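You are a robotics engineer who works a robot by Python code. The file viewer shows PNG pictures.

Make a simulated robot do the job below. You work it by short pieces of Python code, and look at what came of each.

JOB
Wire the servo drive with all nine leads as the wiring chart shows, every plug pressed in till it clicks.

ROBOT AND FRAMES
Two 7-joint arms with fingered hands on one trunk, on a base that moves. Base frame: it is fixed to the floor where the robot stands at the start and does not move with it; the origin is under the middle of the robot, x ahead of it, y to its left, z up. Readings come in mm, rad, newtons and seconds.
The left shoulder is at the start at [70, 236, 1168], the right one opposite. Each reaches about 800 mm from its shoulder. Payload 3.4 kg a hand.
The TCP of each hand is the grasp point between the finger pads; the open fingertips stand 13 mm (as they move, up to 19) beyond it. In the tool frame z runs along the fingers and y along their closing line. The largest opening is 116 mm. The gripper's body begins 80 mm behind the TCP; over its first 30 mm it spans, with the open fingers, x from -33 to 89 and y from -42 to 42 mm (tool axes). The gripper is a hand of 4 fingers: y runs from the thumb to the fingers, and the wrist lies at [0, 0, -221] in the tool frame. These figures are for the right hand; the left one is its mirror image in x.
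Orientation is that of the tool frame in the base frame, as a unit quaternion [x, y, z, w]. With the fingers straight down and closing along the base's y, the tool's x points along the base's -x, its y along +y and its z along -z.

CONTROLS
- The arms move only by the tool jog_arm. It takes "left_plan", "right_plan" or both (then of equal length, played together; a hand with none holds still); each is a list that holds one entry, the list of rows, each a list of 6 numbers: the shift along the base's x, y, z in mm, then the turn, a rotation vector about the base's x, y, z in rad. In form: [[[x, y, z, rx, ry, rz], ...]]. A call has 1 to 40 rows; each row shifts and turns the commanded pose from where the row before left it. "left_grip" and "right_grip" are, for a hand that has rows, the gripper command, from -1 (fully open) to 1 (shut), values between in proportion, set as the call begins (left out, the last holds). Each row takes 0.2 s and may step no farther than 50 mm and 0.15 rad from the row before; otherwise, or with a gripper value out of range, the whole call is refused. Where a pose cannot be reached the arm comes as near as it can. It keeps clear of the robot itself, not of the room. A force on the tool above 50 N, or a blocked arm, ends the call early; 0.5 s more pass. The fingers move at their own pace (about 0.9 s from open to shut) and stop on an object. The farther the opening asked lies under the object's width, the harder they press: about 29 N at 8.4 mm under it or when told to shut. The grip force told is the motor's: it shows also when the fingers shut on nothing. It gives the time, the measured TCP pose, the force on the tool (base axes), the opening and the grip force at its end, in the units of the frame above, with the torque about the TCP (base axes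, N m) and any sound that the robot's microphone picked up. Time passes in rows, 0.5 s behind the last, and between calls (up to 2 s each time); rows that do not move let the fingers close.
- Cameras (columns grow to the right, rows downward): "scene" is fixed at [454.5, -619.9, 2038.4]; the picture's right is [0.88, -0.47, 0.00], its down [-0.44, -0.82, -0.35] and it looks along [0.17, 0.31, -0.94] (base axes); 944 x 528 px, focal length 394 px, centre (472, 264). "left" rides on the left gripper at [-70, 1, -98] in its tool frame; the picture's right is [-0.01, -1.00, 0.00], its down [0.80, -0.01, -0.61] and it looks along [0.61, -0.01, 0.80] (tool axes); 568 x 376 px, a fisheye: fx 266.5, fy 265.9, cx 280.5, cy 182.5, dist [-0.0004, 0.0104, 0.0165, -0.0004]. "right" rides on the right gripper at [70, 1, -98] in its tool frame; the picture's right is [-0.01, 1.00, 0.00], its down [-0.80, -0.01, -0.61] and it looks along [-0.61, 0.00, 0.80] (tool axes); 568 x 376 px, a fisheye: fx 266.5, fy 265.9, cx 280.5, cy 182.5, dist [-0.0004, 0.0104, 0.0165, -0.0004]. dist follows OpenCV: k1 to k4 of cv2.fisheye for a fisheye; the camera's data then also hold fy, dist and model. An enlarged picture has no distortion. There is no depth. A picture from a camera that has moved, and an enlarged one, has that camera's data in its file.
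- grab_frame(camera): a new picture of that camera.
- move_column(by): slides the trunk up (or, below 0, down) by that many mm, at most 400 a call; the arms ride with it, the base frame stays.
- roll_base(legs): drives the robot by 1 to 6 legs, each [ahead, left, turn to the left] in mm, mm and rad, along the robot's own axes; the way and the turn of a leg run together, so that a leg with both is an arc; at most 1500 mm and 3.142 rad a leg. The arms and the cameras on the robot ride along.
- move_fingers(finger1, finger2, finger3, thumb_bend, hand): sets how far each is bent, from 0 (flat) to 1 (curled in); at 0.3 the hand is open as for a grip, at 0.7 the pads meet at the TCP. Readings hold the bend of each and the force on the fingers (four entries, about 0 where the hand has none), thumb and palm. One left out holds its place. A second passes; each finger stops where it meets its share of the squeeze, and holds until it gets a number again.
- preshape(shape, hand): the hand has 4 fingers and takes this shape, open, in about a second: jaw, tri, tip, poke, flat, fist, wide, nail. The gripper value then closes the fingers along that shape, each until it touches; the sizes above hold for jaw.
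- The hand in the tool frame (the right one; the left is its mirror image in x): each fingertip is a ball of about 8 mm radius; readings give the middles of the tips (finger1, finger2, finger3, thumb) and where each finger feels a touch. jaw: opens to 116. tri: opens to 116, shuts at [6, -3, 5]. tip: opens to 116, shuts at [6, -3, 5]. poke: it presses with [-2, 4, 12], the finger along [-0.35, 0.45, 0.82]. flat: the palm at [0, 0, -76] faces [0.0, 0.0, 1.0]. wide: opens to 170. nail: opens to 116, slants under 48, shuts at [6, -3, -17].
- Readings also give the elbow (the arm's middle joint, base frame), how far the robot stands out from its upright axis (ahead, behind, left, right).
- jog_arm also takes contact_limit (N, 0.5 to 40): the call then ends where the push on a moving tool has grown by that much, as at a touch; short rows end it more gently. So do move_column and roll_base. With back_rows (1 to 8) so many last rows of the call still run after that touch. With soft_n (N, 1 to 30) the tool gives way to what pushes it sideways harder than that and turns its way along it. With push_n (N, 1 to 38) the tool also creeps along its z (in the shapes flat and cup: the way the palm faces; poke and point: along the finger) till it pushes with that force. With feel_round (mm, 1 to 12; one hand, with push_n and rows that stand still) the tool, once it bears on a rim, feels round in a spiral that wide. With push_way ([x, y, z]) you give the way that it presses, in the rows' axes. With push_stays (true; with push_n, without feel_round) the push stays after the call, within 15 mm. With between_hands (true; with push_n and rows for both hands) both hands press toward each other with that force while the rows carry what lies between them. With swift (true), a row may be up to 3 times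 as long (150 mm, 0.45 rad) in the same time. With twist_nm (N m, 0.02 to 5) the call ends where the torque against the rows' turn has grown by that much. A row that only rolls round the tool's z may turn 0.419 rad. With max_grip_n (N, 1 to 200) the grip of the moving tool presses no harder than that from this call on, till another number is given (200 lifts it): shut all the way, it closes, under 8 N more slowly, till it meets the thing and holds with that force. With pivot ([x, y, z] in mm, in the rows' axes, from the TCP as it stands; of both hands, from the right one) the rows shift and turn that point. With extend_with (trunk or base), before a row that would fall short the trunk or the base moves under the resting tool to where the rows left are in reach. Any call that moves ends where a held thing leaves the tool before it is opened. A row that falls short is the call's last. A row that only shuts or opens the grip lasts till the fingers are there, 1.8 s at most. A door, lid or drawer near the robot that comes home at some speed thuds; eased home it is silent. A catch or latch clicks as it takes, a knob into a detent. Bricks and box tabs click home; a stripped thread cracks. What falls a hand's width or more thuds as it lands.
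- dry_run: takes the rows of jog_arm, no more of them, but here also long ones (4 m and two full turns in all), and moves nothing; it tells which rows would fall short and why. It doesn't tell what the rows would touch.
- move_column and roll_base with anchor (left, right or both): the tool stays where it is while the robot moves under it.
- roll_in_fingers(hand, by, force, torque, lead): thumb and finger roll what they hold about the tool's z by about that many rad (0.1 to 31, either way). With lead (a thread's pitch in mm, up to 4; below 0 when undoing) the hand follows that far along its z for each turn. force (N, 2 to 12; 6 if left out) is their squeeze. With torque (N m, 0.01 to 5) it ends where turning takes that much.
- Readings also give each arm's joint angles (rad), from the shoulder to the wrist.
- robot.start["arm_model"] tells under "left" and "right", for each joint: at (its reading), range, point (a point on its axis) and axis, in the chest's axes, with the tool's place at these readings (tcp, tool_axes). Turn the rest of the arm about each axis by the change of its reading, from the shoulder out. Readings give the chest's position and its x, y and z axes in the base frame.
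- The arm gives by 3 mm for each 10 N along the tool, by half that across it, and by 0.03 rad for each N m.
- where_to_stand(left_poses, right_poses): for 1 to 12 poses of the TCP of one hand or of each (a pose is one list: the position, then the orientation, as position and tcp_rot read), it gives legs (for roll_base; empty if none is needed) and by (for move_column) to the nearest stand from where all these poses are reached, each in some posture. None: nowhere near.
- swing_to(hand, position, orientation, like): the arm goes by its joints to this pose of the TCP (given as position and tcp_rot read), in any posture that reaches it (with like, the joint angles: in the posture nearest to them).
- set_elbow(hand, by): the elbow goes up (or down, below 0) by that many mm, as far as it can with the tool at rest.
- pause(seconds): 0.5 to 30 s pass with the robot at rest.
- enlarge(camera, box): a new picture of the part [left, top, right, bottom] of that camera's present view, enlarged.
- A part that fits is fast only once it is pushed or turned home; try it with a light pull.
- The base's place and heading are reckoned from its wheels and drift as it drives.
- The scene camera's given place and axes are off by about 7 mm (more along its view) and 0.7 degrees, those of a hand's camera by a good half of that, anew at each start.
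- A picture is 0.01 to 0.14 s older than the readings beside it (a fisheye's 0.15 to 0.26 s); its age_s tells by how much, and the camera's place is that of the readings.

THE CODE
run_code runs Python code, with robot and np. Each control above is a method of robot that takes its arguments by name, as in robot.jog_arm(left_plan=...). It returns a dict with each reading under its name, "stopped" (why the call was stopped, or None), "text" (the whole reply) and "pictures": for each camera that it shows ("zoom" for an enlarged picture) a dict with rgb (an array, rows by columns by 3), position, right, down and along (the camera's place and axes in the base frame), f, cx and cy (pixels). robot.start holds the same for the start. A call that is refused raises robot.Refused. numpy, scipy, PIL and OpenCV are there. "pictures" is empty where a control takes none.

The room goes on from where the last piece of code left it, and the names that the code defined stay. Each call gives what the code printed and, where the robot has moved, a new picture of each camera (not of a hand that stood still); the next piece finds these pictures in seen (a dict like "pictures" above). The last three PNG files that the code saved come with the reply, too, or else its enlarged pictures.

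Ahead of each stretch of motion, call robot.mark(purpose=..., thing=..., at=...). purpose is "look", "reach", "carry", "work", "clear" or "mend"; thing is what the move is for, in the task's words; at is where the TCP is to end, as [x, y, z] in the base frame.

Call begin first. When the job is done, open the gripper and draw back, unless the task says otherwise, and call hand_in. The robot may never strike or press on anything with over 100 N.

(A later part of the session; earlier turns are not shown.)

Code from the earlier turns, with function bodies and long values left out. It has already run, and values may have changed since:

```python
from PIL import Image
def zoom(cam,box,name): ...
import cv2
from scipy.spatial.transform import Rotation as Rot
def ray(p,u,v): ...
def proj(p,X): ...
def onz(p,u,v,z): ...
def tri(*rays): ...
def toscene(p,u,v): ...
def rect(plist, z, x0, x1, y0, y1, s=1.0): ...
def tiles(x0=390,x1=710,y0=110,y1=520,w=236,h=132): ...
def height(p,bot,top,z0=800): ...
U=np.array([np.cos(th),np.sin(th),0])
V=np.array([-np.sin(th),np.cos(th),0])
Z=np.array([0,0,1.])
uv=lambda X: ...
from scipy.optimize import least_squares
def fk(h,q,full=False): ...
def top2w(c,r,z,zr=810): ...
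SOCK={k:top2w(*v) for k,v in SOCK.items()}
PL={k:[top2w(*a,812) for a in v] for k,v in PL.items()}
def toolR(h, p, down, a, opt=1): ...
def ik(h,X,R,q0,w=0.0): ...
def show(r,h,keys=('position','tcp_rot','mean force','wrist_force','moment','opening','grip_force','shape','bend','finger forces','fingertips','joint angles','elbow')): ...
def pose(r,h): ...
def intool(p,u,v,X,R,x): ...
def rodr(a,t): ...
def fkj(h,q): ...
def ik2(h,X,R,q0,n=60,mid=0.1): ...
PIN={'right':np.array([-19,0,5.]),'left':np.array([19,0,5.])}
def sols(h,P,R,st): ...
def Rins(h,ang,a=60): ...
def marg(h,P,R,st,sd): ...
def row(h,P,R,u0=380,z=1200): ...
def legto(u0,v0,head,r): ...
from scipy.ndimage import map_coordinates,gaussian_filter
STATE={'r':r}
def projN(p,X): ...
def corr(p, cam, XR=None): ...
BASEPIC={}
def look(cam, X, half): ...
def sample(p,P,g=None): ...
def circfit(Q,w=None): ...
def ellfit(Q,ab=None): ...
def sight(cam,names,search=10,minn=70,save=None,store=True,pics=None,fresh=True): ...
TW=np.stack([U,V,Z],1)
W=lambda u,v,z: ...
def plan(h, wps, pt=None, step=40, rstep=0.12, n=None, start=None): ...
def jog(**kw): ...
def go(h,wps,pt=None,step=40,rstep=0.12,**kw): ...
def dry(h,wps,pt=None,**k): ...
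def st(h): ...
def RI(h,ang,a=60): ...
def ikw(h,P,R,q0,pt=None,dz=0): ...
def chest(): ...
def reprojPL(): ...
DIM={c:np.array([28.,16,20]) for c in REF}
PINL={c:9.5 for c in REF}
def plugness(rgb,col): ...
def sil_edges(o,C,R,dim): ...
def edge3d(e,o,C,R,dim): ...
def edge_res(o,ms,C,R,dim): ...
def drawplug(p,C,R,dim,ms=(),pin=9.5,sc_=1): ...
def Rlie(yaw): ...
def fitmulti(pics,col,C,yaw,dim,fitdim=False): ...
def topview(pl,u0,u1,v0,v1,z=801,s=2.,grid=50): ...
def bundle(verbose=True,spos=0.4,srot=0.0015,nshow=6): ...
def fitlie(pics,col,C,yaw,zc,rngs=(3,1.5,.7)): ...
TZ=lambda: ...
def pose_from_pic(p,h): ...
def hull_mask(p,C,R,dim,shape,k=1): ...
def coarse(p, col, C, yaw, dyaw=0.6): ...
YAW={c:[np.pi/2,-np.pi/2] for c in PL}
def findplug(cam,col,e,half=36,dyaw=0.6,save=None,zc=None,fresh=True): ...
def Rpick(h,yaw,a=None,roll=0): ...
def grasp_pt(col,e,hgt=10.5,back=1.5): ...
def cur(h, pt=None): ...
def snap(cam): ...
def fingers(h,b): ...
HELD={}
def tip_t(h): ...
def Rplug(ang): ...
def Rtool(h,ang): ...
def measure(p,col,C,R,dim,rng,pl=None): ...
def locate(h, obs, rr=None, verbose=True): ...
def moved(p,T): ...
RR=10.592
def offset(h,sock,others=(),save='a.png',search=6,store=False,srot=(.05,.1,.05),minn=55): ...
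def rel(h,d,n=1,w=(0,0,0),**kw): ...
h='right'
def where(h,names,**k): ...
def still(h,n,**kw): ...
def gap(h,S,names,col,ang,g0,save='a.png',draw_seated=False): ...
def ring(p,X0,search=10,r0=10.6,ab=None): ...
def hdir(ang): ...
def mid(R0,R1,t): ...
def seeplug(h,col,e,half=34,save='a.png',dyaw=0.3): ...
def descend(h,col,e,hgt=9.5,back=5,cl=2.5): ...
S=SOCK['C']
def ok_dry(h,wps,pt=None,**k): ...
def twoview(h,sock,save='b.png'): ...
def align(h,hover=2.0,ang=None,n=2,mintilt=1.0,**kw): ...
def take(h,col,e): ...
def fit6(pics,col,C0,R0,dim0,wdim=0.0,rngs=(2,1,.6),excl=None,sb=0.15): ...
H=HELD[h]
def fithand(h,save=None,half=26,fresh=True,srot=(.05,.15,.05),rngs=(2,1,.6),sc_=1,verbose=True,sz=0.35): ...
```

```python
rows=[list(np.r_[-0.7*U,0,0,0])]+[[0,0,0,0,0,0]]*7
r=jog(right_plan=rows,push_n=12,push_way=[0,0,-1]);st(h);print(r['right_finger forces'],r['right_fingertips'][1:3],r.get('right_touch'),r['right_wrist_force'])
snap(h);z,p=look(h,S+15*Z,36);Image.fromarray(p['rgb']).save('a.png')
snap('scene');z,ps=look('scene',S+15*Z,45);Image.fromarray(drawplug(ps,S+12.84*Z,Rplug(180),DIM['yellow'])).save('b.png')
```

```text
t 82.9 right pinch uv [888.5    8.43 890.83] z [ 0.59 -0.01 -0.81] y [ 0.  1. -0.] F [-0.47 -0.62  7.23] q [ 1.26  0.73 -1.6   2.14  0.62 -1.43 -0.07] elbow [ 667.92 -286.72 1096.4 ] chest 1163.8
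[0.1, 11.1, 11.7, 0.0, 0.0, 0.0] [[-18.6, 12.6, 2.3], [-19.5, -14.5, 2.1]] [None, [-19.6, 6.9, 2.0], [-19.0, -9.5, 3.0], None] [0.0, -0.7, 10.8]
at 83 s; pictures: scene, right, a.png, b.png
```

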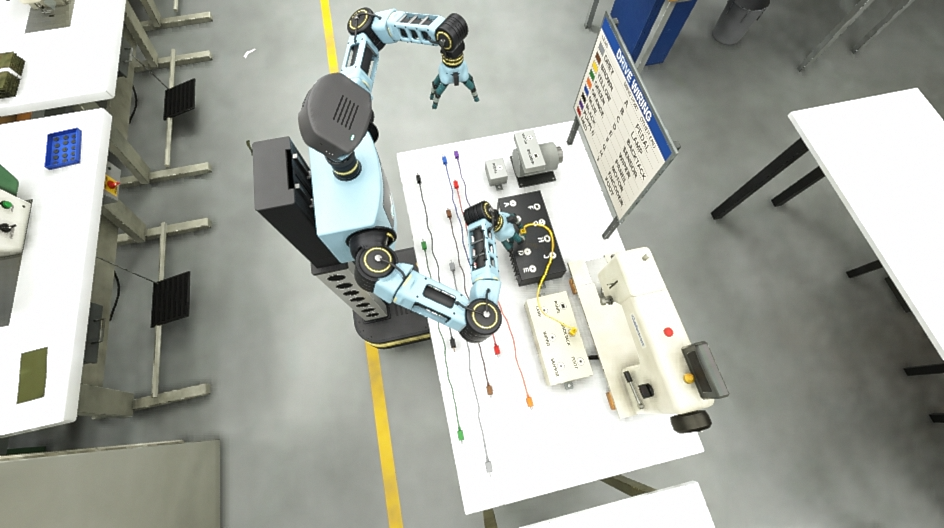

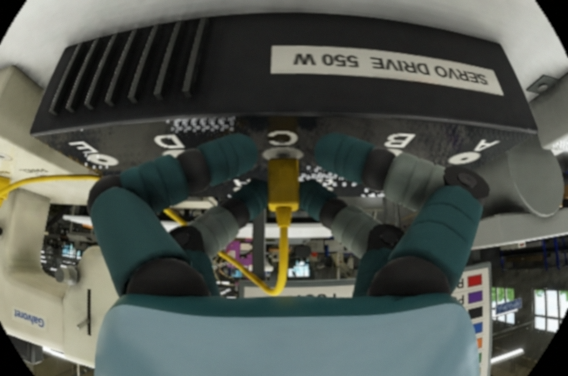

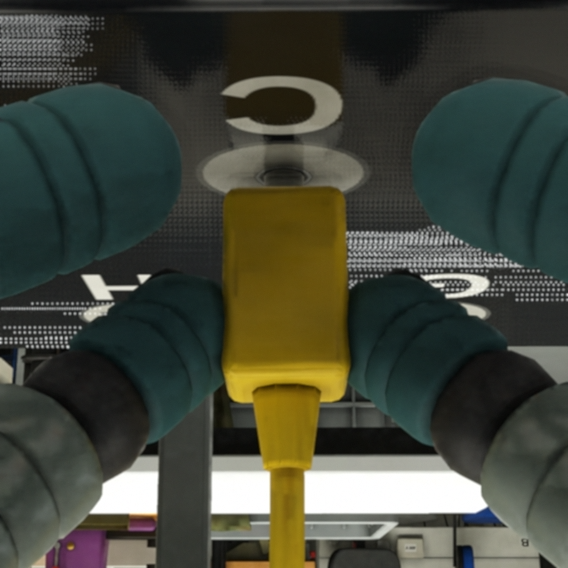

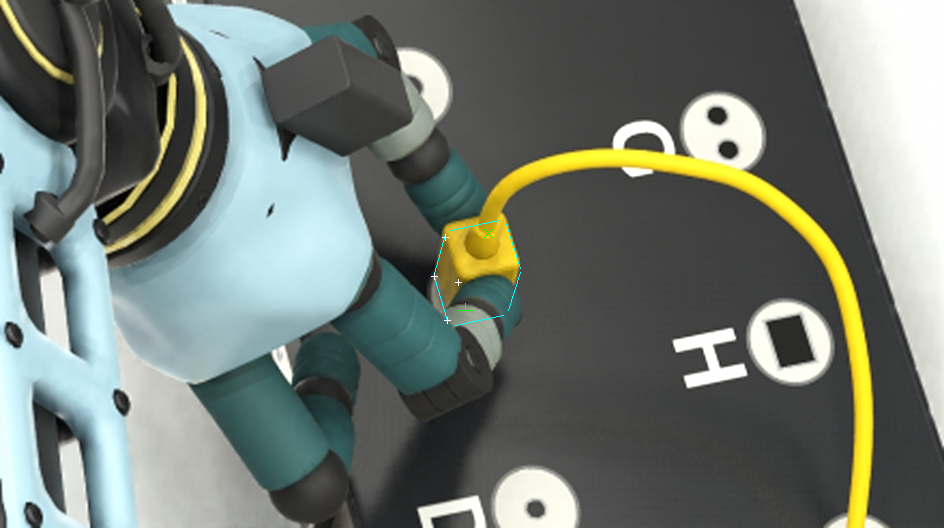

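```python
r=still(h,8,push_n=16,push_way=[0,0,-1]);st(h);print(r['right_finger forces'],r['right_fingertips'][1:3],r.get('right_touch'),r['right_wrist_force'])
snap(h);z,p=look(h,S+15*Z,36);Image.fromarray(p['rgb']).save('a.png')
snap('scene');z,ps=look('scene',S+15*Z,45);Image.fromarray(drawplug(ps,S+12.84*Z,Rplug(180),DIM['yellow'])).save('b.png')
```

```text
!! None ['heard: snap']
t 85.0 right pinch uv [887.79   8.79 884.93] z [ 0.59 -0.   -0.81] y [ 0.  1. -0.] F [-0.67 -0.63 10.77] q [ 1.25  0.73 -1.61  2.13  0.61 -1.42 -0.07] elbow [ 665.93 -284.37 1092.5 ] chest 1163.7
[0.1, 11.1, 11.7, 0.1, 0.0, 0.0] [[-18.6, 12.6, 2.3], [-19.5, -14.5, 2.1]] [None, [-18.5, 7.1, 2.2], [-18.9, -9.1, 2.9], None] [0.5, -0.1, 9.7]
at 85 s; pictures: scene, right, a.png, b.png
```

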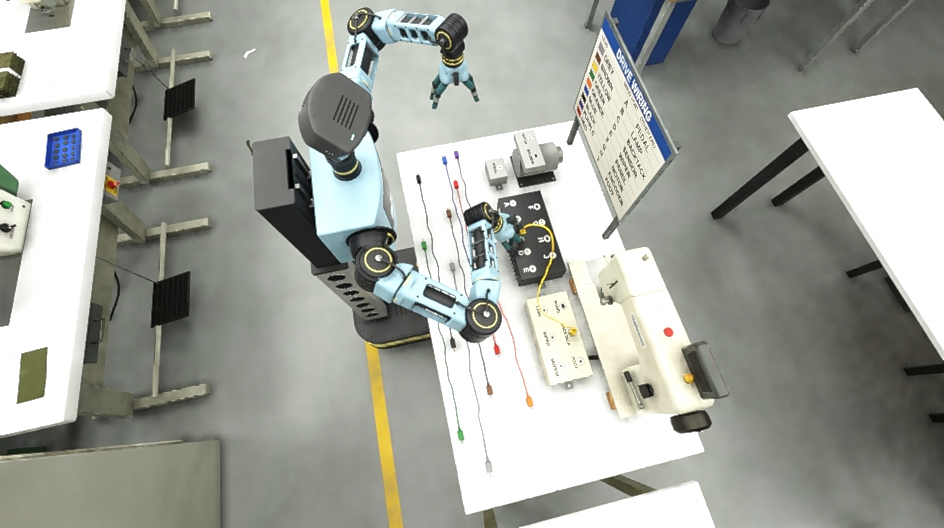

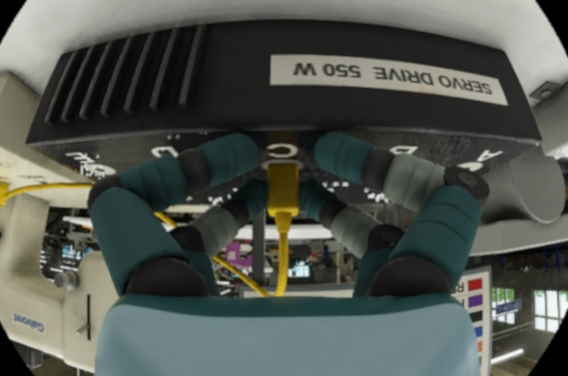

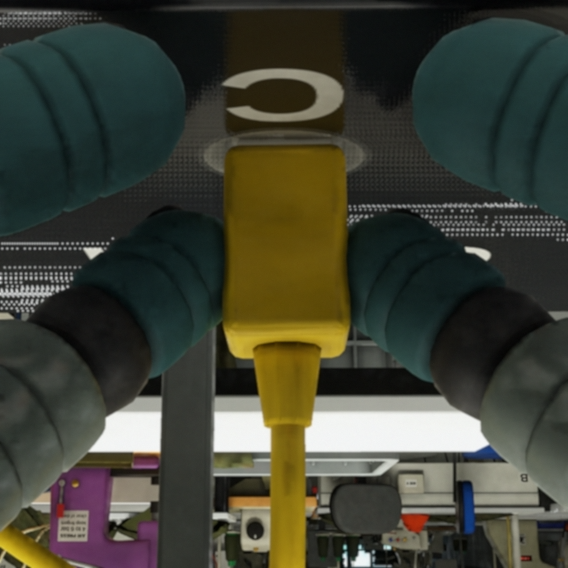

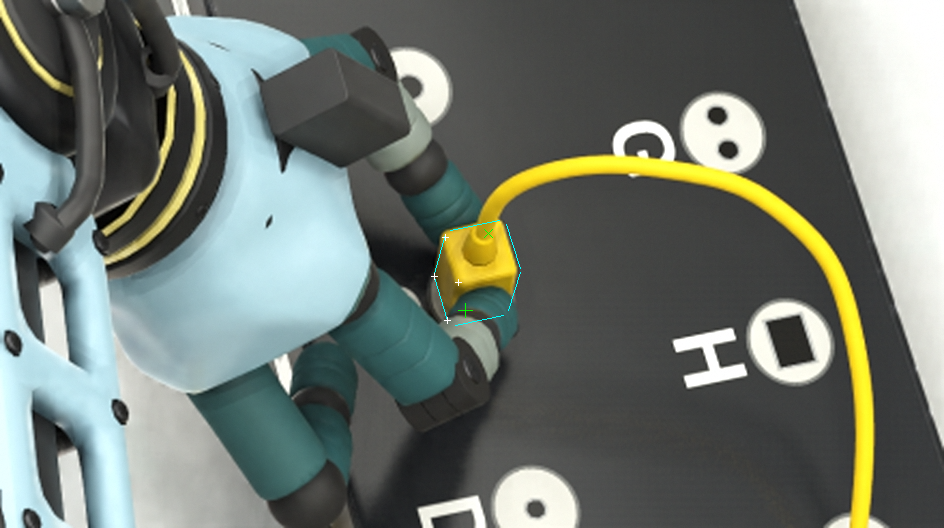

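```python
def pull(h,n=5):
    z0=STATE['r'][h+'_position'][2]
    r=still(h,n,push_n=3,push_way=[0,0,1]);print('pull: rose %.1f'%(r[h+'_position'][2]-z0),'F',TW.T@np.array(r[h+'_wrist_force']),'mean',r.get(h+'_mean force'),r[h+'_finger forces']);return r
robot.mark(purpose='work',thing='light pull on the yellow plug',at=list(pose(STATE['r'],h)[0]+3*Z))
r=pull(h)
robot.mark(purpose='clear',thing='yellow plug',at=list(pose(STATE['r'],h)[0]))
r=fingers(h,0.605)
snap(h);z,p=look(h,S+15*Z,36);Image.fromarray(p['rgb']).save('a.png')
```

```text
pull: rose 3.1 F [-0.83  0.39 -5.9 ] mean [-0.18, -0.01, -1.76] [0.0, 7.9, 8.1, 0.1, 0.0, 0.0]
t 87.4 None ff [0.0, 0.0, 0.0, 0.0, 0.0, 0.1] tips [[-19.0, 22.3, 4.3], [-19.3, -22.6, 3.0]] touch None grip 0.1 F [-0.    0.16 -0.73]
at 87 s; pictures: scene, right, a.png
```

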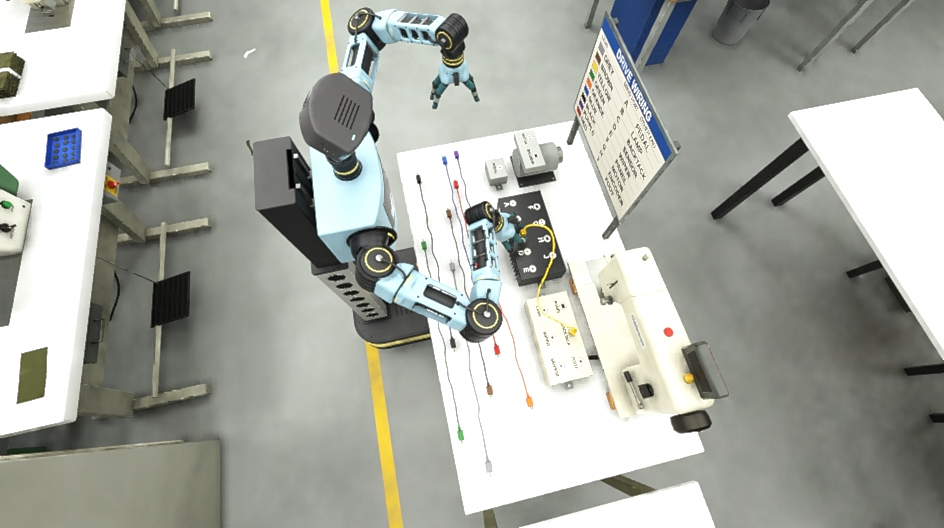

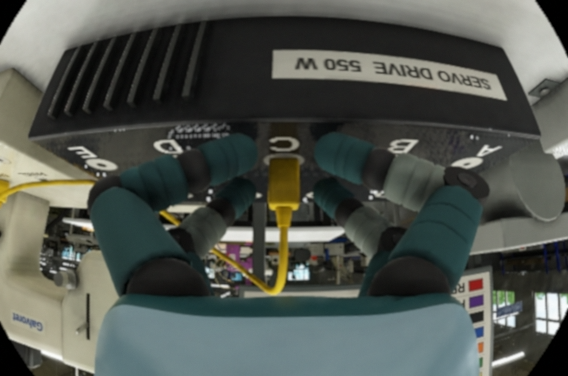

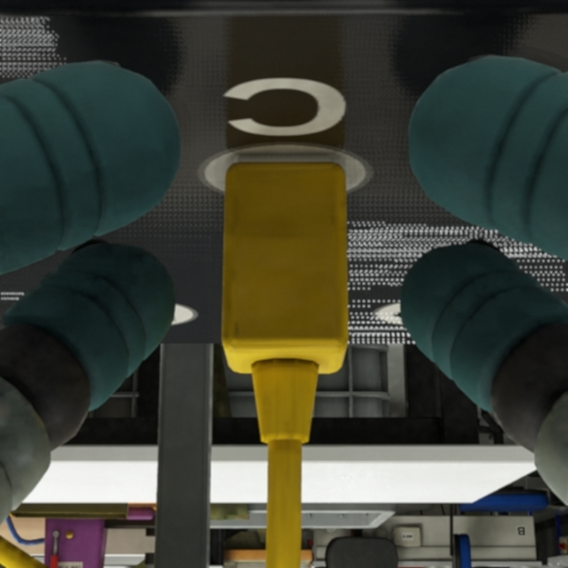

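```python
G=grasp_pt('orange',0,9,4);Rg=Rpick(h,YAW['orange'][0]);P,R=cur(h)
wp=[(P-40*U+22*Z,R),(W(790,60,905),mid(R,Rg,0.5)),(G+32*Z-2*U,Rg)]
if ok_dry(h,wp+[(G,Rg)]):
    robot.mark(purpose='reach',thing='orange lead',at=list(G-Rg@PIN[h]))
    r=go(h,wp);st(h)
    seeplug(h,'orange',0,half=40)
    o=sight(h,['A','B','F','G','PEDAL','D'],7,fresh=False)
    Xt,Rt_,T=locate(h,o,RR)
    z,p=look(h,SOCK['C']+12*Z,30);p=moved(p,T)
    (C,Rp,dm),MS,m=fit6([p],'yellow',SOCK['C']+12.84*Z,Rplug(180),DIM['yellow']);print('C plug front',uv(C+Rp[:,0]*12.84-SOCK['C']),m)
    Image.fromarray(drawplug(p,SOCK['C']+12.84*Z,Rplug(180),DIM['yellow'])).save('b.png')
```

```text
23 rows: every row is in reach
t 92.3 right pinch uv [769.76 101.83 839.05] z [ 0.23  0.84 -0.5 ] y [ 0.97 -0.26 -0.  ] F [ 0.78 -0.2   0.1 ] q [ 0.51  0.94 -1.1   2.13  1.29 -0.5   1.06] elbow [ 554.52 -333.31 1013.3 ] chest 1165.2
orange L right uv [778.03 105.97 807.58] yaw 74.0 score 0.86 res 0.02 n 77
  free z [778.05 106.01 807.48] yaw 74.1 res 0.022 n 77 pinch in plug frame [-7.25  6.46 31.7 ]
right A d(uv) [-0.22 -0.48] r 10.13 11.15 n 88 sd 0.03
right B d(uv) [-1.13 -0.28] r 10.04 11.05 n 90 sd 0.03
right F d(uv) [-0.89 -0.98] r 10.04 11.05 n 84 sd 0.03
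locate: pose off by [ 0.12 -0.58  0.4 ] [-3.26  0.21  6.77] sd [0.2  0.17 0.24] ring r [np.float64(10.653), np.float64(10.591), np.float64(10.572)] res [0.08, 0.11, 0.03]
Traceback (most recent call last):
  File "code66", line 10, in <module>
    z,p=look(h,SOCK['C']+12*Z,30);p=moved(p,T)
                                    ~~~~~^^^^^
  File "code44", line 17, in moved
    X,t,D=T;q=dict(p);q['position']=X+t+D@(p['position']-X)
              ~~~~^^^
TypeError: 'NoneType' object is not iterable
at 92 s; pictures: scene, right, a.png
```

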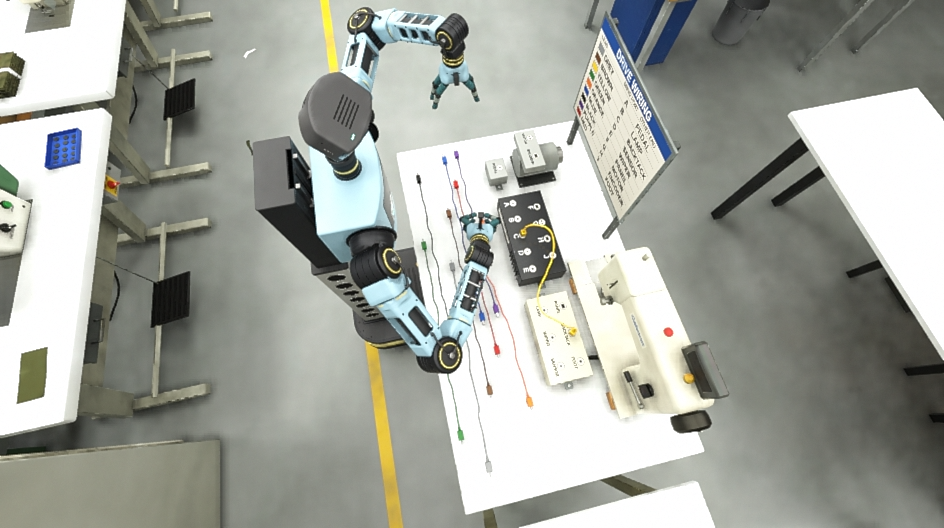

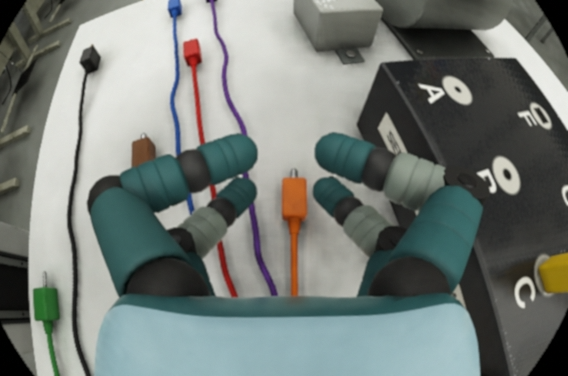

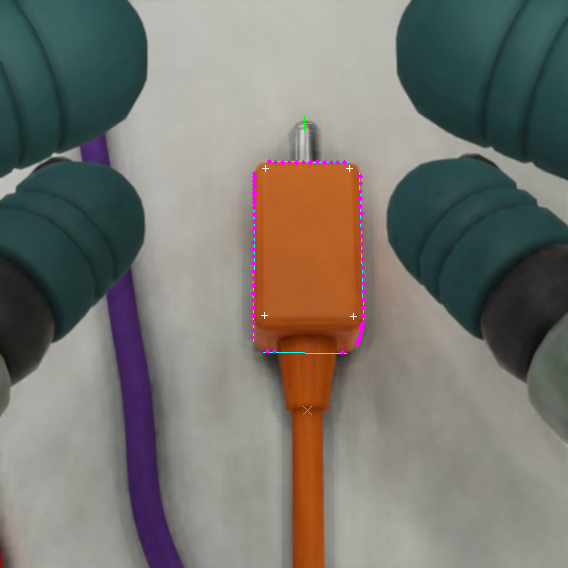

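```python
def descend(h,col,e,hgt=8.6,back=4,cl=2.5,roll=0,side=0,a=None):
    P,R=cur(h);G=grasp_pt(col,e,hgt,back)+side*Rlie(YAW[col][e])[:,1];d=G-P
    w=Rot.from_matrix(Rpick(h,YAW[col][e],a,roll)@R.T).as_rotvec()
    if np.linalg.norm(w)<0.02:w=0*w
    dx=d+(R-Rot.from_rotvec(w).as_matrix()@R)@PIN[h]
    n=max(2,int(np.ceil(abs(d[2])/5)));k=max(1,n//3,int(np.ceil(np.linalg.norm(w)/0.1)))
    rows=[list(np.r_[dx[:2]/k*(i<k),dx[2]/n,w/k*(i<k)]) for i in range(n)]
    r=jog(**{h+'_plan':rows},contact_limit=cl);st(h);print(r[h+'_finger forces'],r.get(h+'_touch'))
r=fingers(h,0.62)
seeplug(h,'orange',0,half=30)
descend(h,'orange',0,hgt=9.2,roll=-0.05,side=0.5)
seeplug(h,'orange',0,half=34)
```

```text
t 93.2 None ff [0.1, 0.1, 0.0, 0.0, 0.1, 0.0] tips [[-19.4, 20.1, 4.4], [-18.6, -19.7, 3.8]] touch None grip 0.2 F [ 0.19  0.18 -0.1 ]
orange L right uv [777.89 105.58 807.58] yaw 74.6 score 0.87 res 0.03 n 77
  free z [777.82 105.43 808.  ] yaw 74.5 res 0.024 n 77 pinch in plug frame [-6.76  6.51 30.83]
t 94.9 right pinch uv [777.17 101.82 810.06] z [ 0.25  0.83 -0.5 ] y [ 0.96 -0.26  0.05] F [-0.15 -0.97  0.2 ] q [ 0.48  0.91 -1.14  2.05  1.28 -0.43  0.96] elbow [ 553.08 -323.54 1004.2 ] chest 1165.2
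[0.0, 0.0, 0.0, 0.0, 0.0, 0.0] None
orange L right uv [776.67 106.39 807.58] yaw 74.0 score 0.87 res 0.05 n 77
  free z [776.98 107.1  805.96] yaw 74.5 res 0.023 n 77 pinch in plug frame [-4.45  0.13  4.44]
at 95 s; pictures: scene, right, a.png
```

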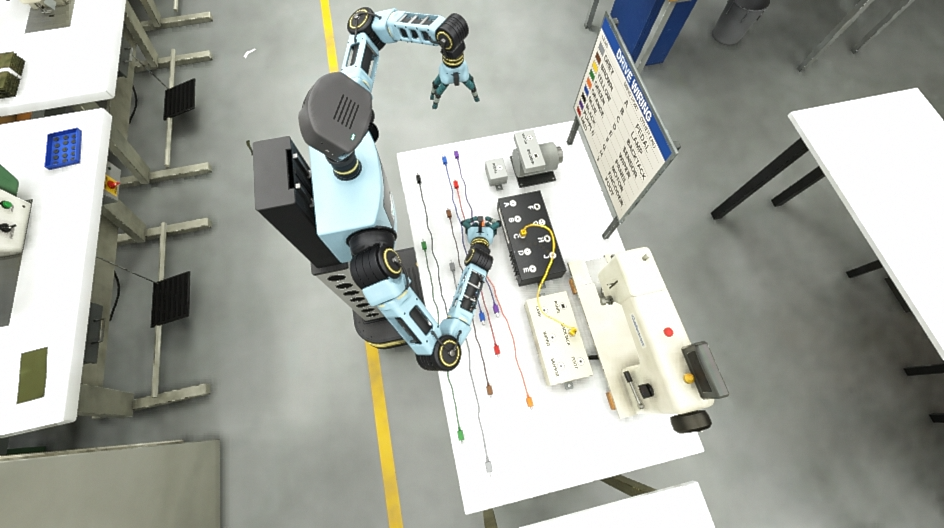

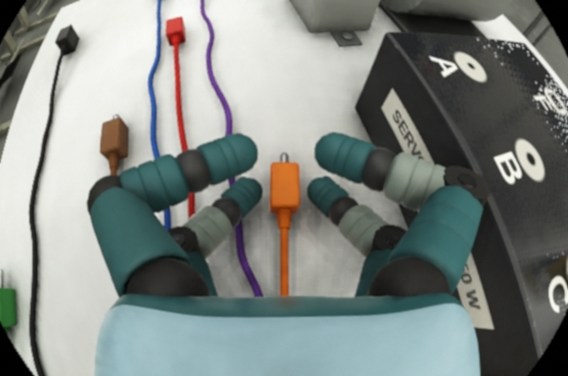

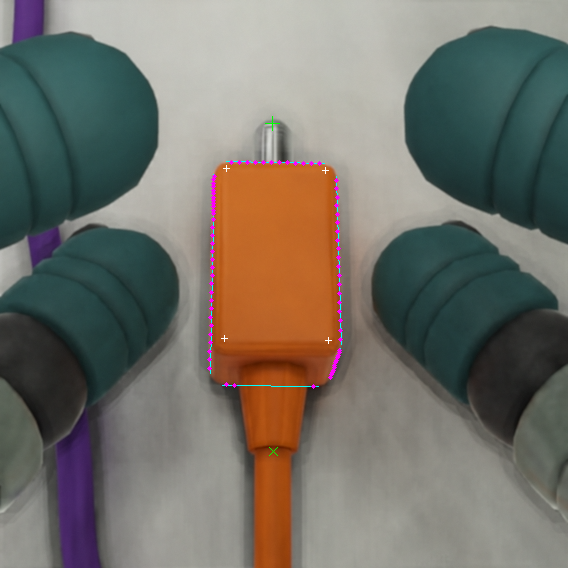

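```python
r=rel(h,-5*Z,2,contact_limit=2);print(r[h+'_finger forces'],r.get(h+'_touch'))
r=fingers(h,0.8)
seeplug(h,'orange',0,half=30,save='b.png')
take(h,'orange',0);print(HELD[h]['pip']);im=fithand(h,fresh=False,srot=(.05,.02,.05),save='a.png')
snap('scene');z,ps=look('scene',W(900,-170,880),190);Image.fromarray(ps['rgb']).save('b.png')
snap('left');z,pl_=look('left',W(920,-120,900),150);Image.fromarray(pl_['rgb']).save('c.png')
```

```text
!! stopped in row 2 (right hand): the force on the tool changed by as much as was asked; the commanded pose now lies on the row's line, as far along as the tool got ["stopped in row 2 (right hand): the force on the tool changed by as much as was asked; the commanded pose now lies on the row's line, as far along as the tool got"]
[0.0, 0.1, 3.0, 0.1, 0.0, 0.1] [None, None, [-23.1, -21.4, 15.2], None]
t 97.0 None ff [0.1, 8.9, 11.3, 0.0, 0.0, 0.1] tips [[-19.7, 7.5, 1.3], [-18.9, -17.5, 4.8]] touch [None, [-18.5, 2.3, 2.3], [-20.4, -13.4, 7.2], None] grip 10.3 F [-0.62 -0.22  2.6 ]
orange L right uv [771.95 106.62 807.58] yaw 69.7 score 0.85 res 0.14 n 65
  free z [771.82 106.12 808.78] yaw 69.9 res 0.095 n 65 pinch in plug frame [-2.36 -4.51  0.54]
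[-4.23 -4.64  1.19]
in hand orange shift [-0.   -0.25  0.01] turn deg [-2.68 -0.27 -0.12] bias 0.05 res 0.036 n 51 | pinch in plug [-4.23 -4.39  1.19] a 59.6
at 97 s; pictures: scene, a.png, b.png, c.png
```

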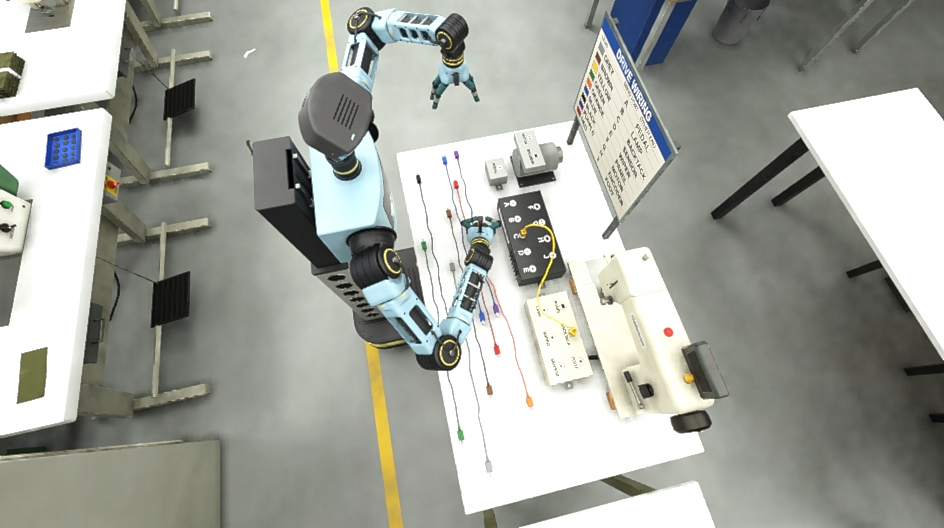

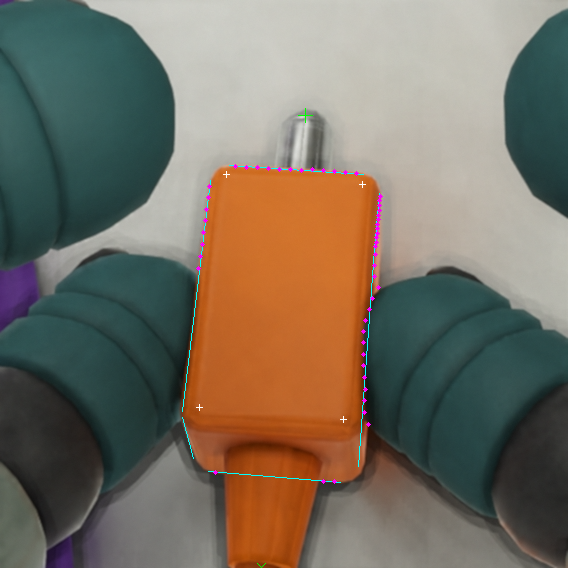

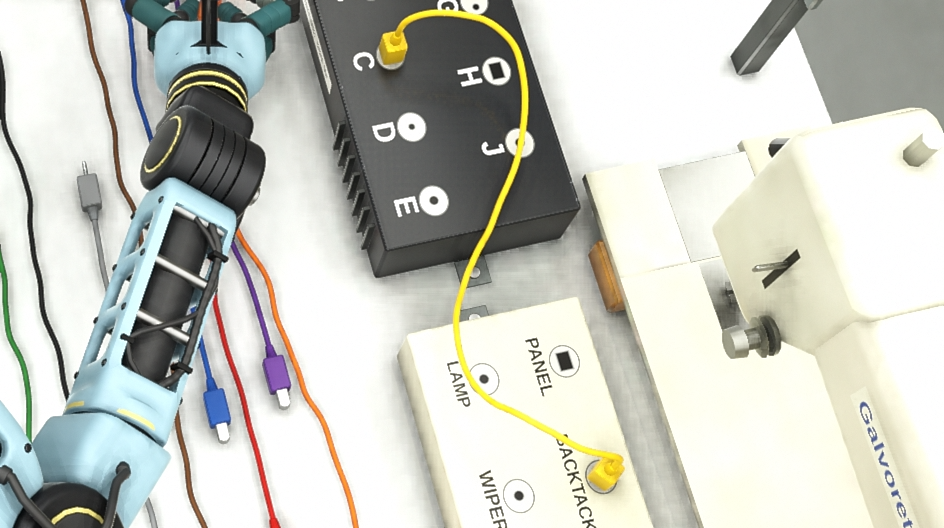

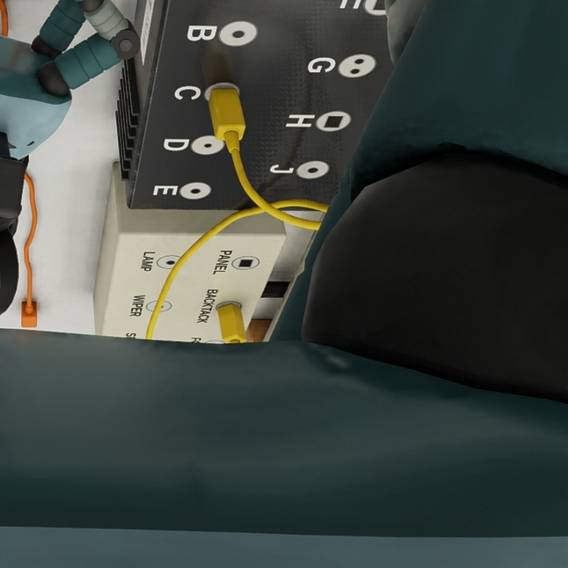

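```python
def take(h,col,e):
    X,R=pose_from_pic(BASEPIC[h],h);C=PL[col][e];tips=np.array(STATE['r'][h+'_fingertips'])
    H=HELD[h]=dict(col=col,C=R.T@(C-X),R=R.T@Rlie(YAW[col][e]))
    H['pin']=np.array([PIN[h][0]*1.02,tips[1:3,1].mean(),tips[1:3,2].mean()]);H['pip']=H['R'].T@(H['pin']-H['C'])
take(h,'orange',0);im=fithand(h,fresh=False,srot=(.1,.02,.05),sz=1.0);HELD[h]['pip']=HELD[h]['R'].T@(HELD[h]['pin']-HELD[h]['C'])
S=SOCK['E'];ANG=135;Rt=Rtool(h,ANG);tp=tip_t(h);P,R=cur(h,tp)
wp=[(P+50*Z-6*U,R),(W(815,-10,915),mid(R,Rt,.55)),(S+35*Z+14*hdir(ANG),Rt),(S+7*Z,Rt)]
if ok_dry(h,wp,tp,step=35):
    robot.mark(purpose='carry',thing='orange lead to port E',at=list(S-Rt@tp))
    r=go(h,wp,tp,step=35);st(h);print(r[h+'_finger forces'],r[h+'_fingertips'])
    d=offset(h,'E',['D','LAMP','J'],store=False);d2,Rp2=twoview(h,'E')
```

```text
in hand orange shift [-0. -0. -0.] turn deg [0. 0. 0.] bias 0.00 res 0.069 n 39 | pinch in plug [-4.66  0.34  0.95] a 59.9
20 rows: every row is in reach
t 101.6 right pinch uv [ 891.32 -109.96  900.96] z [ 0.32 -0.39 -0.87] y [ 0.67  0.74 -0.08] F [-0.67 -0.19 -0.2 ] q [ 1.29  0.73 -1.5   1.94  0.87 -1.79  0.3 ] elbow [ 669.27 -286.35 1104.2 ] chest 1164.4
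[0.0, 8.3, 8.3, 0.0, 0.1, 0.0] [[18.7, 19.0, -17.0], [-19.7, 7.5, 1.3], [-18.3, -19.2, 5.3], [19.2, -18.8, -17.6]]
right E d(uv) [-3.26  0.8 ] r 9.91 10.90 n 89 sd 0.02
right D d(uv) [-3.27 -0.37] r 9.92 10.91 n 90 sd 0.02
locate: pose off by [1.5  1.04 1.57] [-0.17 -0.04 -0.35] sd [0.13 0.13 0.13] ring r [np.float64(10.593), np.float64(10.602)] res [0.01, 0.01]
in hand orange shift [0.34 0.42 0.01] turn deg [-7.09 -1.04 -3.26] bias -0.01 res 0.023 n 48 | pinch in plug [-4.98 -0.09  0.89] a 58.2
OFFSET tip-E uv [1.12 0.72 6.69] tilt deg [1.41 3.37] plug z dir 142.2
  bias [-0.01  0.07]
two views: tip-sock [0.79 1.18 6.62] tilt [0.45 5.13] res 0.025 [51, 52]
at 102 s; pictures: scene, right, a.png, b.png
```

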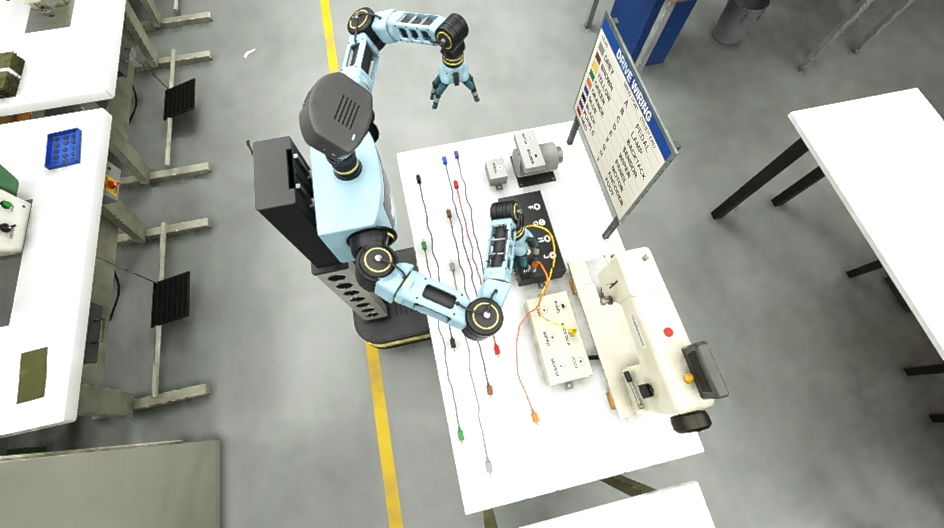

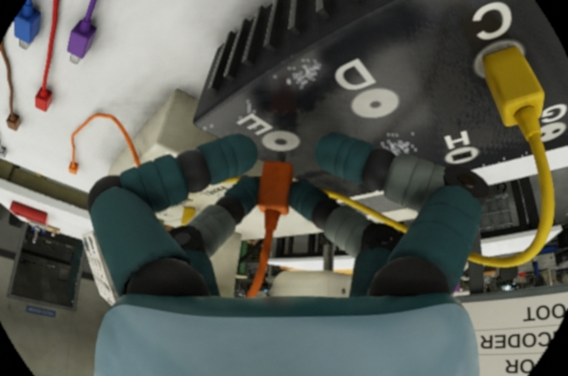

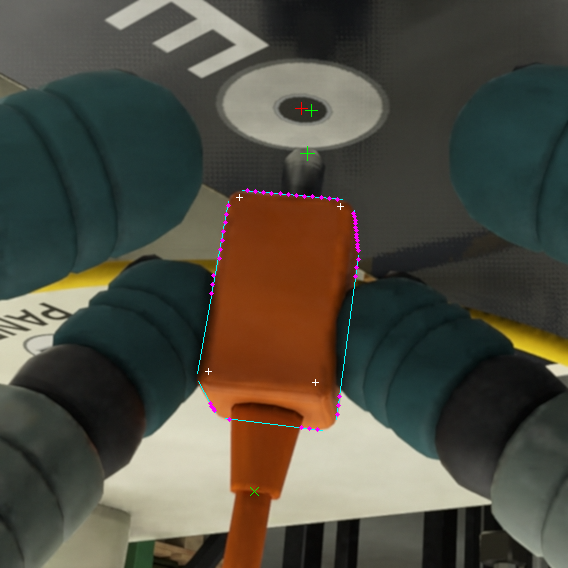

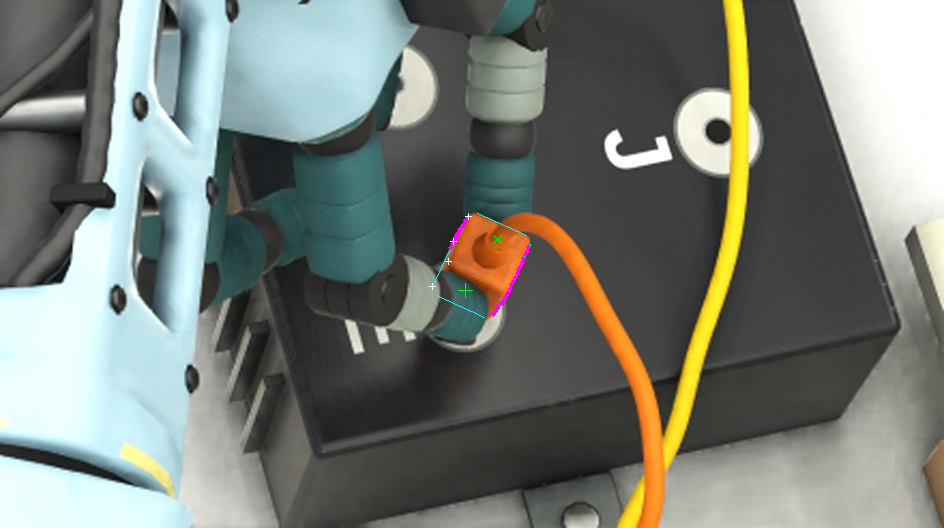

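```python
def blend(h,d2,Rp2,k=0.6):
    H=HELD[h];H['d']=H['d']*(1-k)+k*d2;H['Rp']=mid(H['Rp'],Rp2,k)
blend(h,d2,Rp2)
robot.mark(purpose='work',thing='orange plug into port E',at=list(pose(STATE['r'],h)[0]-HELD[h]['d']-9.5*Z))
r=align(h,2.0);st(h)
d=offset(h,'E',['D','H']);d2,Rp2=twoview(h,'E')
```

```text
t 102.5 right pinch uv [ 891.77 -108.61  895.59] z [ 0.31 -0.45 -0.84] y [ 0.67  0.73 -0.15] F [ 1.09  0.2  -0.4 ] q [ 1.29  0.67 -1.53  1.89  0.84 -1.84  0.3 ] elbow [ 680.24 -273.06 1102.8 ] chest 1164.4
right D d(uv) [-1.68 -0.71] r 9.99 10.98 n 88 sd 0.02
locate: pose off by [0.65 1.14 0.81] [ 0.04 -0.01 -0.01] sd [0.24 0.2  0.23] ring r [np.float64(10.591)] res [0.0]
in hand orange shift [0.29 0.49 0.01] turn deg [-0.21 -0.44 -0.15] bias 0.00 res 0.021 n 48 | pinch in plug [-4.95 -0.15  0.94] a 57.7
OFFSET tip-E uv [1.46 0.42 2.8 ] tilt deg [ 0.5  -0.78] plug z dir 142.3
  bias [0.04 0.05]
two views: tip-sock [1.78 0.14 2.53] tilt [0.31 0.06] res 0.035 [51, 40]
at 103 s; pictures: scene, right, a.png, b.png
```

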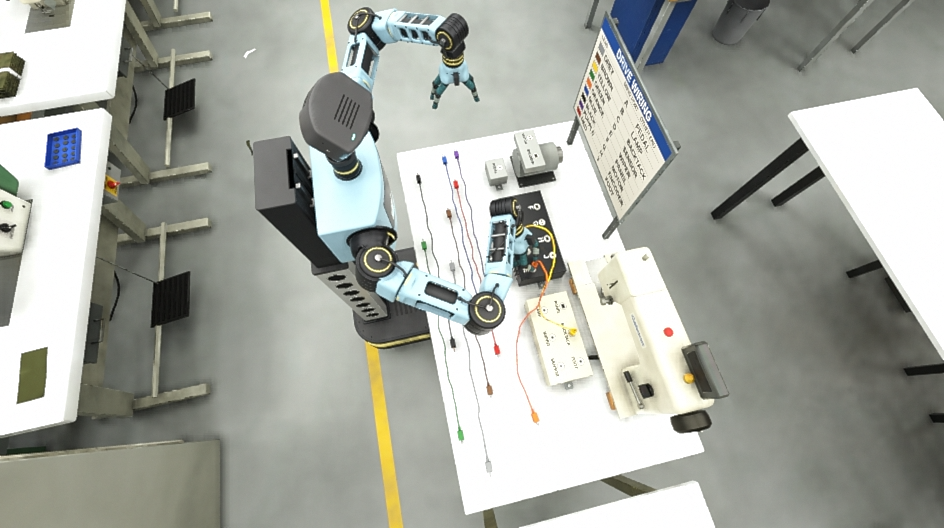

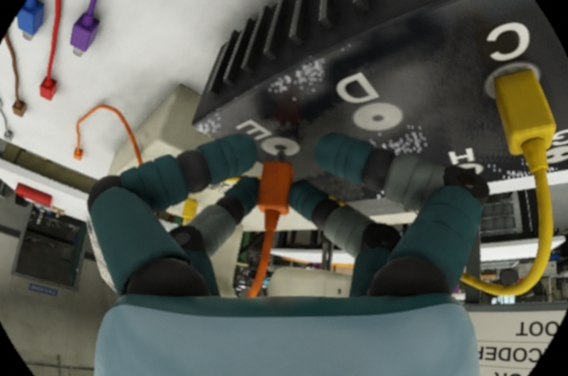

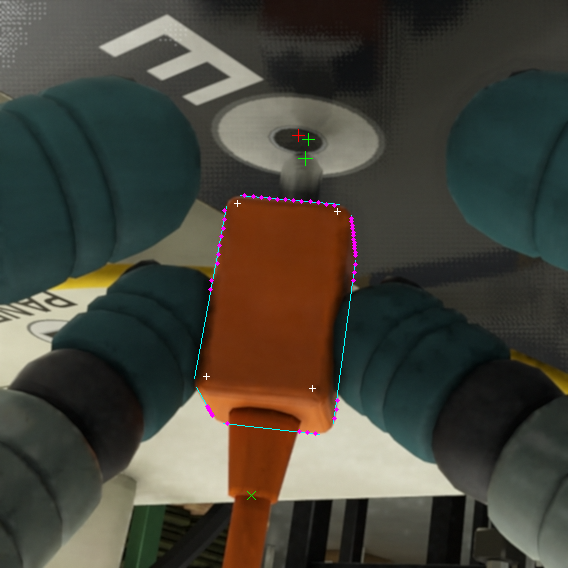

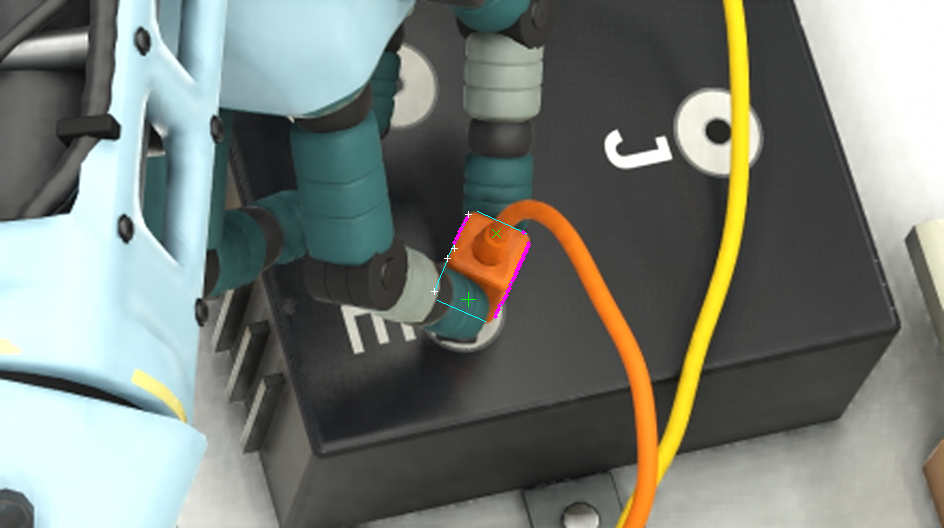

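```python
z,zc=look(h,SOCK['E'],22)
f=ring(zc,SOCK['E'],6);print({k:v for k,v in f.items() if k!='Q'},uv(f['c']-SOCK['E']))
im=cv2.resize(zc['rgb'],None,fx=2,fy=2,interpolation=cv2.INTER_CUBIC)
for q in projN(zc,f['Q']):cv2.circle(im,(int(q[0]*2+.5),int(q[1]*2+.5)),2,(255,0,0),-1)
Image.fromarray(im).save('a.png')
```

```text
{'c': array([ 825.48, -346.45,  869.58]), 'r': np.float64(11.056167186757163), 'ra': np.float64(10.54164179301764), 'rb': np.float64(11.595805972319404), 'n': 29, 'sd': 0.03200447419018761} [-1.1  -1.22  0.  ]
at 103 s; pictures: a.png
```

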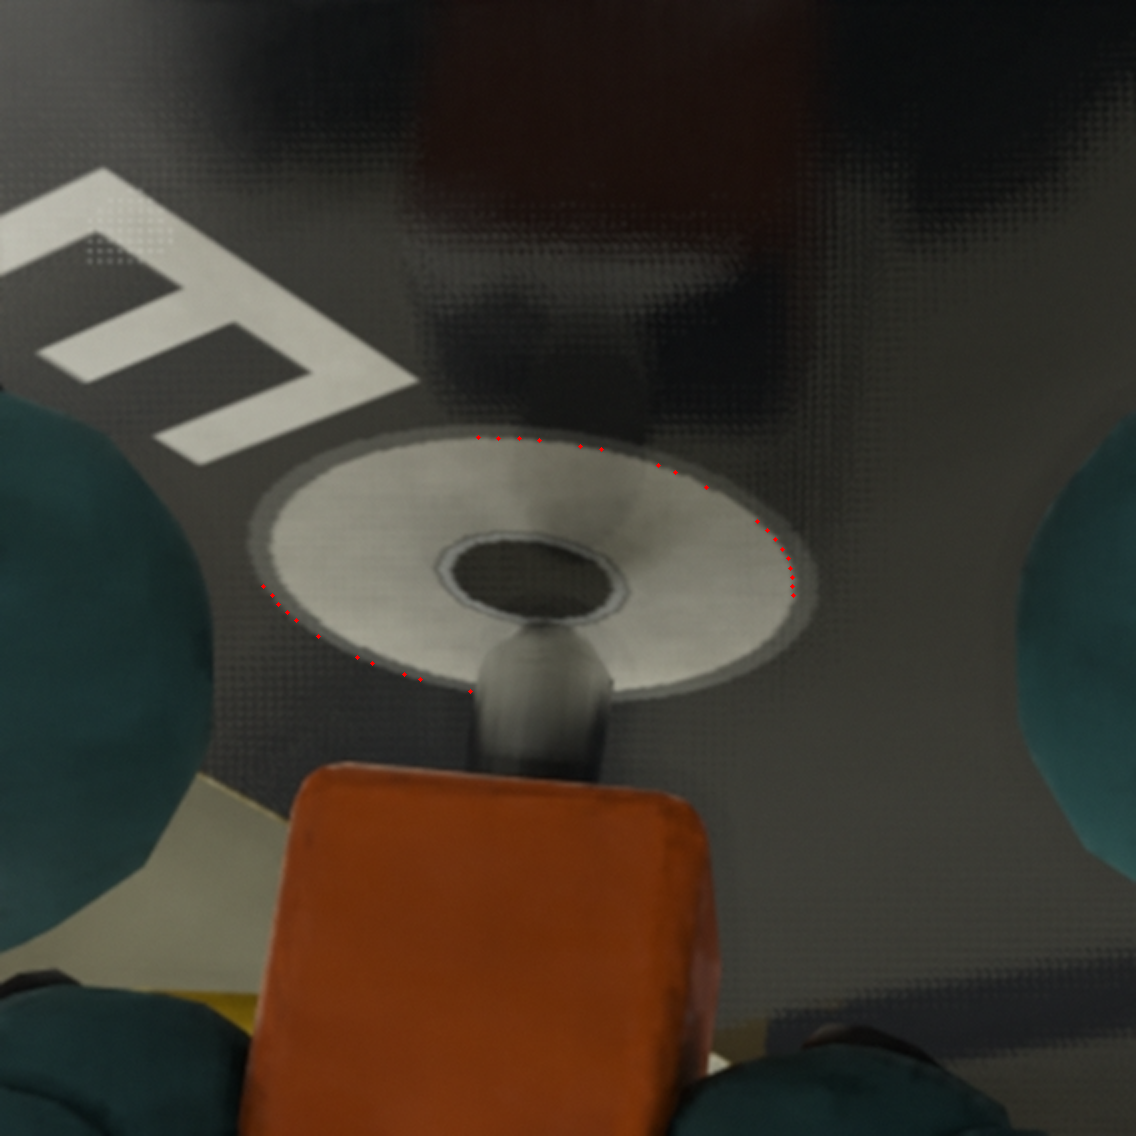

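```python
def ring(p,X0,search=10,r0=10.6,ab=None):
    g=gaussian_filter(p['rgb'].astype(float).min(2),0.8)
    an=np.linspace(0,2*np.pi,90,endpoint=False);ra,rb=10.1,11.11
    gx=np.arange(-search,search+.01,0.33);C=X0+np.stack(list(np.meshgrid(gx,gx))+[np.zeros((len(gx),)*2)],-1).reshape(-1,3)
    cands=[]
    for k in(.925,.95,.975,1,1.025,1.05):
        EE=(np.cos(an)[:,None]*U*ra+np.sin(an)[:,None]*V*rb)[::2]*k
        a=sample(p,C[:,None]+EE*.96,g);b=sample(p,C[:,None]+EE*1.04,g);a2=sample(p,C[:,None]+EE*.88,g)
        s=np.clip((a-b)-1.0*np.abs(a2-a),0,60).mean(1);i=s.argmax();cands.append((s[i],C[i].copy(),ra*k,rb*k))
    res=[]
    for _,c,ra,rb in sorted(cands,key=lambda t:-t[0])[:3]:
        try:
            for it in range(4):
                w=.1 if it<2 else .05
                rs=1+np.arange(-w,w+.001,0.003);EE=np.cos(an)[:,None]*U*ra+np.sin(an)[:,None]*V*rb
                pr=sample(p,c+EE[:,None]*rs[None,:,None],g);d=-np.gradient(pr,axis=1);d=gaussian_filter(d,(0,2))
                k=(d*pr)[:,2:-2].argmax(1)+2;i_=np.arange(90)
                for _ in range(4):k=np.clip(k+(d[i_,np.clip(k+1,0,len(rs)-1)]>d[i_,k])*1-(d[i_,k-1]>d[i_,k])*1,1,len(rs)-2)
                stg=d[i_,k];ok=(stg>0.12*np.percentile(stg,80))&(pr[:,0]>40)&(k>2)&(k<len(rs)-3)
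                den=d[i_,k-1]-2*d[i_,k]+d[i_,k+1];sub=np.clip(0.5*(d[i_,k-1]-d[i_,k+1])/np.where(np.abs(den)>1e-9,den,1),-1,1)
                Q=(c+EE*(rs[k]+sub*.003)[:,None])[:,:2];ok0=ok.copy()
                assert ok.sum()>=15
                for t in(0.6,0.4,0.25,0.18,0.12):
                    cc,ra,rb=ellfit(Q[ok],1/1.1);e=np.abs(np.hypot((Q-cc)@U[:2]/ra,(Q-cc)@V[:2]/rb)-1)*r0;o2=ok0&(e<t)
                    if o2.sum()>=15:ok=o2
                cc,ra,rb=ellfit(Q[ok],1/1.1);c=np.r_[cc,c[2]]
            res.append(dict(c=c,r=np.sqrt(ra*rb),ra=ra,rb=rb,n=int(ok.sum()),sd=float(e[ok].std()),Q=np.c_[Q[ok],np.full(ok.sum(),c[2])]))
        except Exception:pass
    return max(res,key=lambda f:f['n']) if res else None
d=offset(h,'E',['D','H'],minn=45);d2,Rp2=twoview(h,'E');blend(h,d2,Rp2);print(uv(HELD[h]['d']))
def push(h,N=16,n=10,lat=None):
    rows=[[0,0,0,0,0,0]]*n
    if lat is not None:rows=[list(np.r_[lat[:2],0,0,0,0])]+rows[1:]
    r=jog(**{h+'_plan':rows},push_n=N,push_way=[0,0,-1]);st(h);print(r[h+'_finger forces'],r[h+'_fingertips'][1:3],'F end',TW.T@np.array(r[h+'_wrist_force']))
    return 'snap' in r['text'] or 'click' in r['text']
dd=HELD[h]['d']
r=rel(h,-dd*[1,1,0]-1.0*Z,1)
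d=offset(h,'E',['D'],minn=45)
```

```text
right E d(uv) [-1.15 -0.66] r 10.10 11.11 n 77 sd 0.03
right D d(uv) [-1.67 -0.71] r 9.98 10.98 n 87 sd 0.03
locate: pose off by [0.87 0.96 0.39] [ 3.29  0.11 -1.14] sd [0.13 0.14 0.13] ring r [np.float64(10.629), np.float64(10.554)] res [0.06, 0.06]
in hand orange shift [0.29 0.49 0.02] turn deg [-0.06  0.04 -0.01] bias -0.00 res 0.026 n 48 | pinch in plug [-4.95 -0.15  0.93] a 57.7
OFFSET tip-E uv [1.67 0.28 2.33] tilt deg [ 0.53 -0.6 ] plug z dir 142.3
  bias [0.02 0.07]
two views: tip-sock [1.8  0.2  2.15] tilt [0.31 0.14] res 0.030 [51, 39]
[1.75 0.23 2.22]
right E d(uv) [-4.27  1.27] r 9.81 10.79 n 83 sd 0.02
right D d(uv) [-4.16 -0.39] r 9.81 10.79 n 88 sd 0.03
locate: pose off by [1.64 1.5  1.96] [-0.26 -0.04  0.73] sd [0.12 0.13 0.11] ring r [np.float64(10.587), np.float64(10.583)] res [0.02, 0.02]
in hand orange shift [0.25 0.42 0.05] turn deg [ 0.4  -0.59  0.18] bias 0.01 res 0.027 n 50 | pinch in plug [-4.92 -0.08  0.9 ] a 57.2
OFFSET tip-E uv [-1.06  0.56  1.63] tilt deg [ 0.04 -0.54] plug z dir 142.1
at 103 s; pictures: scene, b.png, a.png
```

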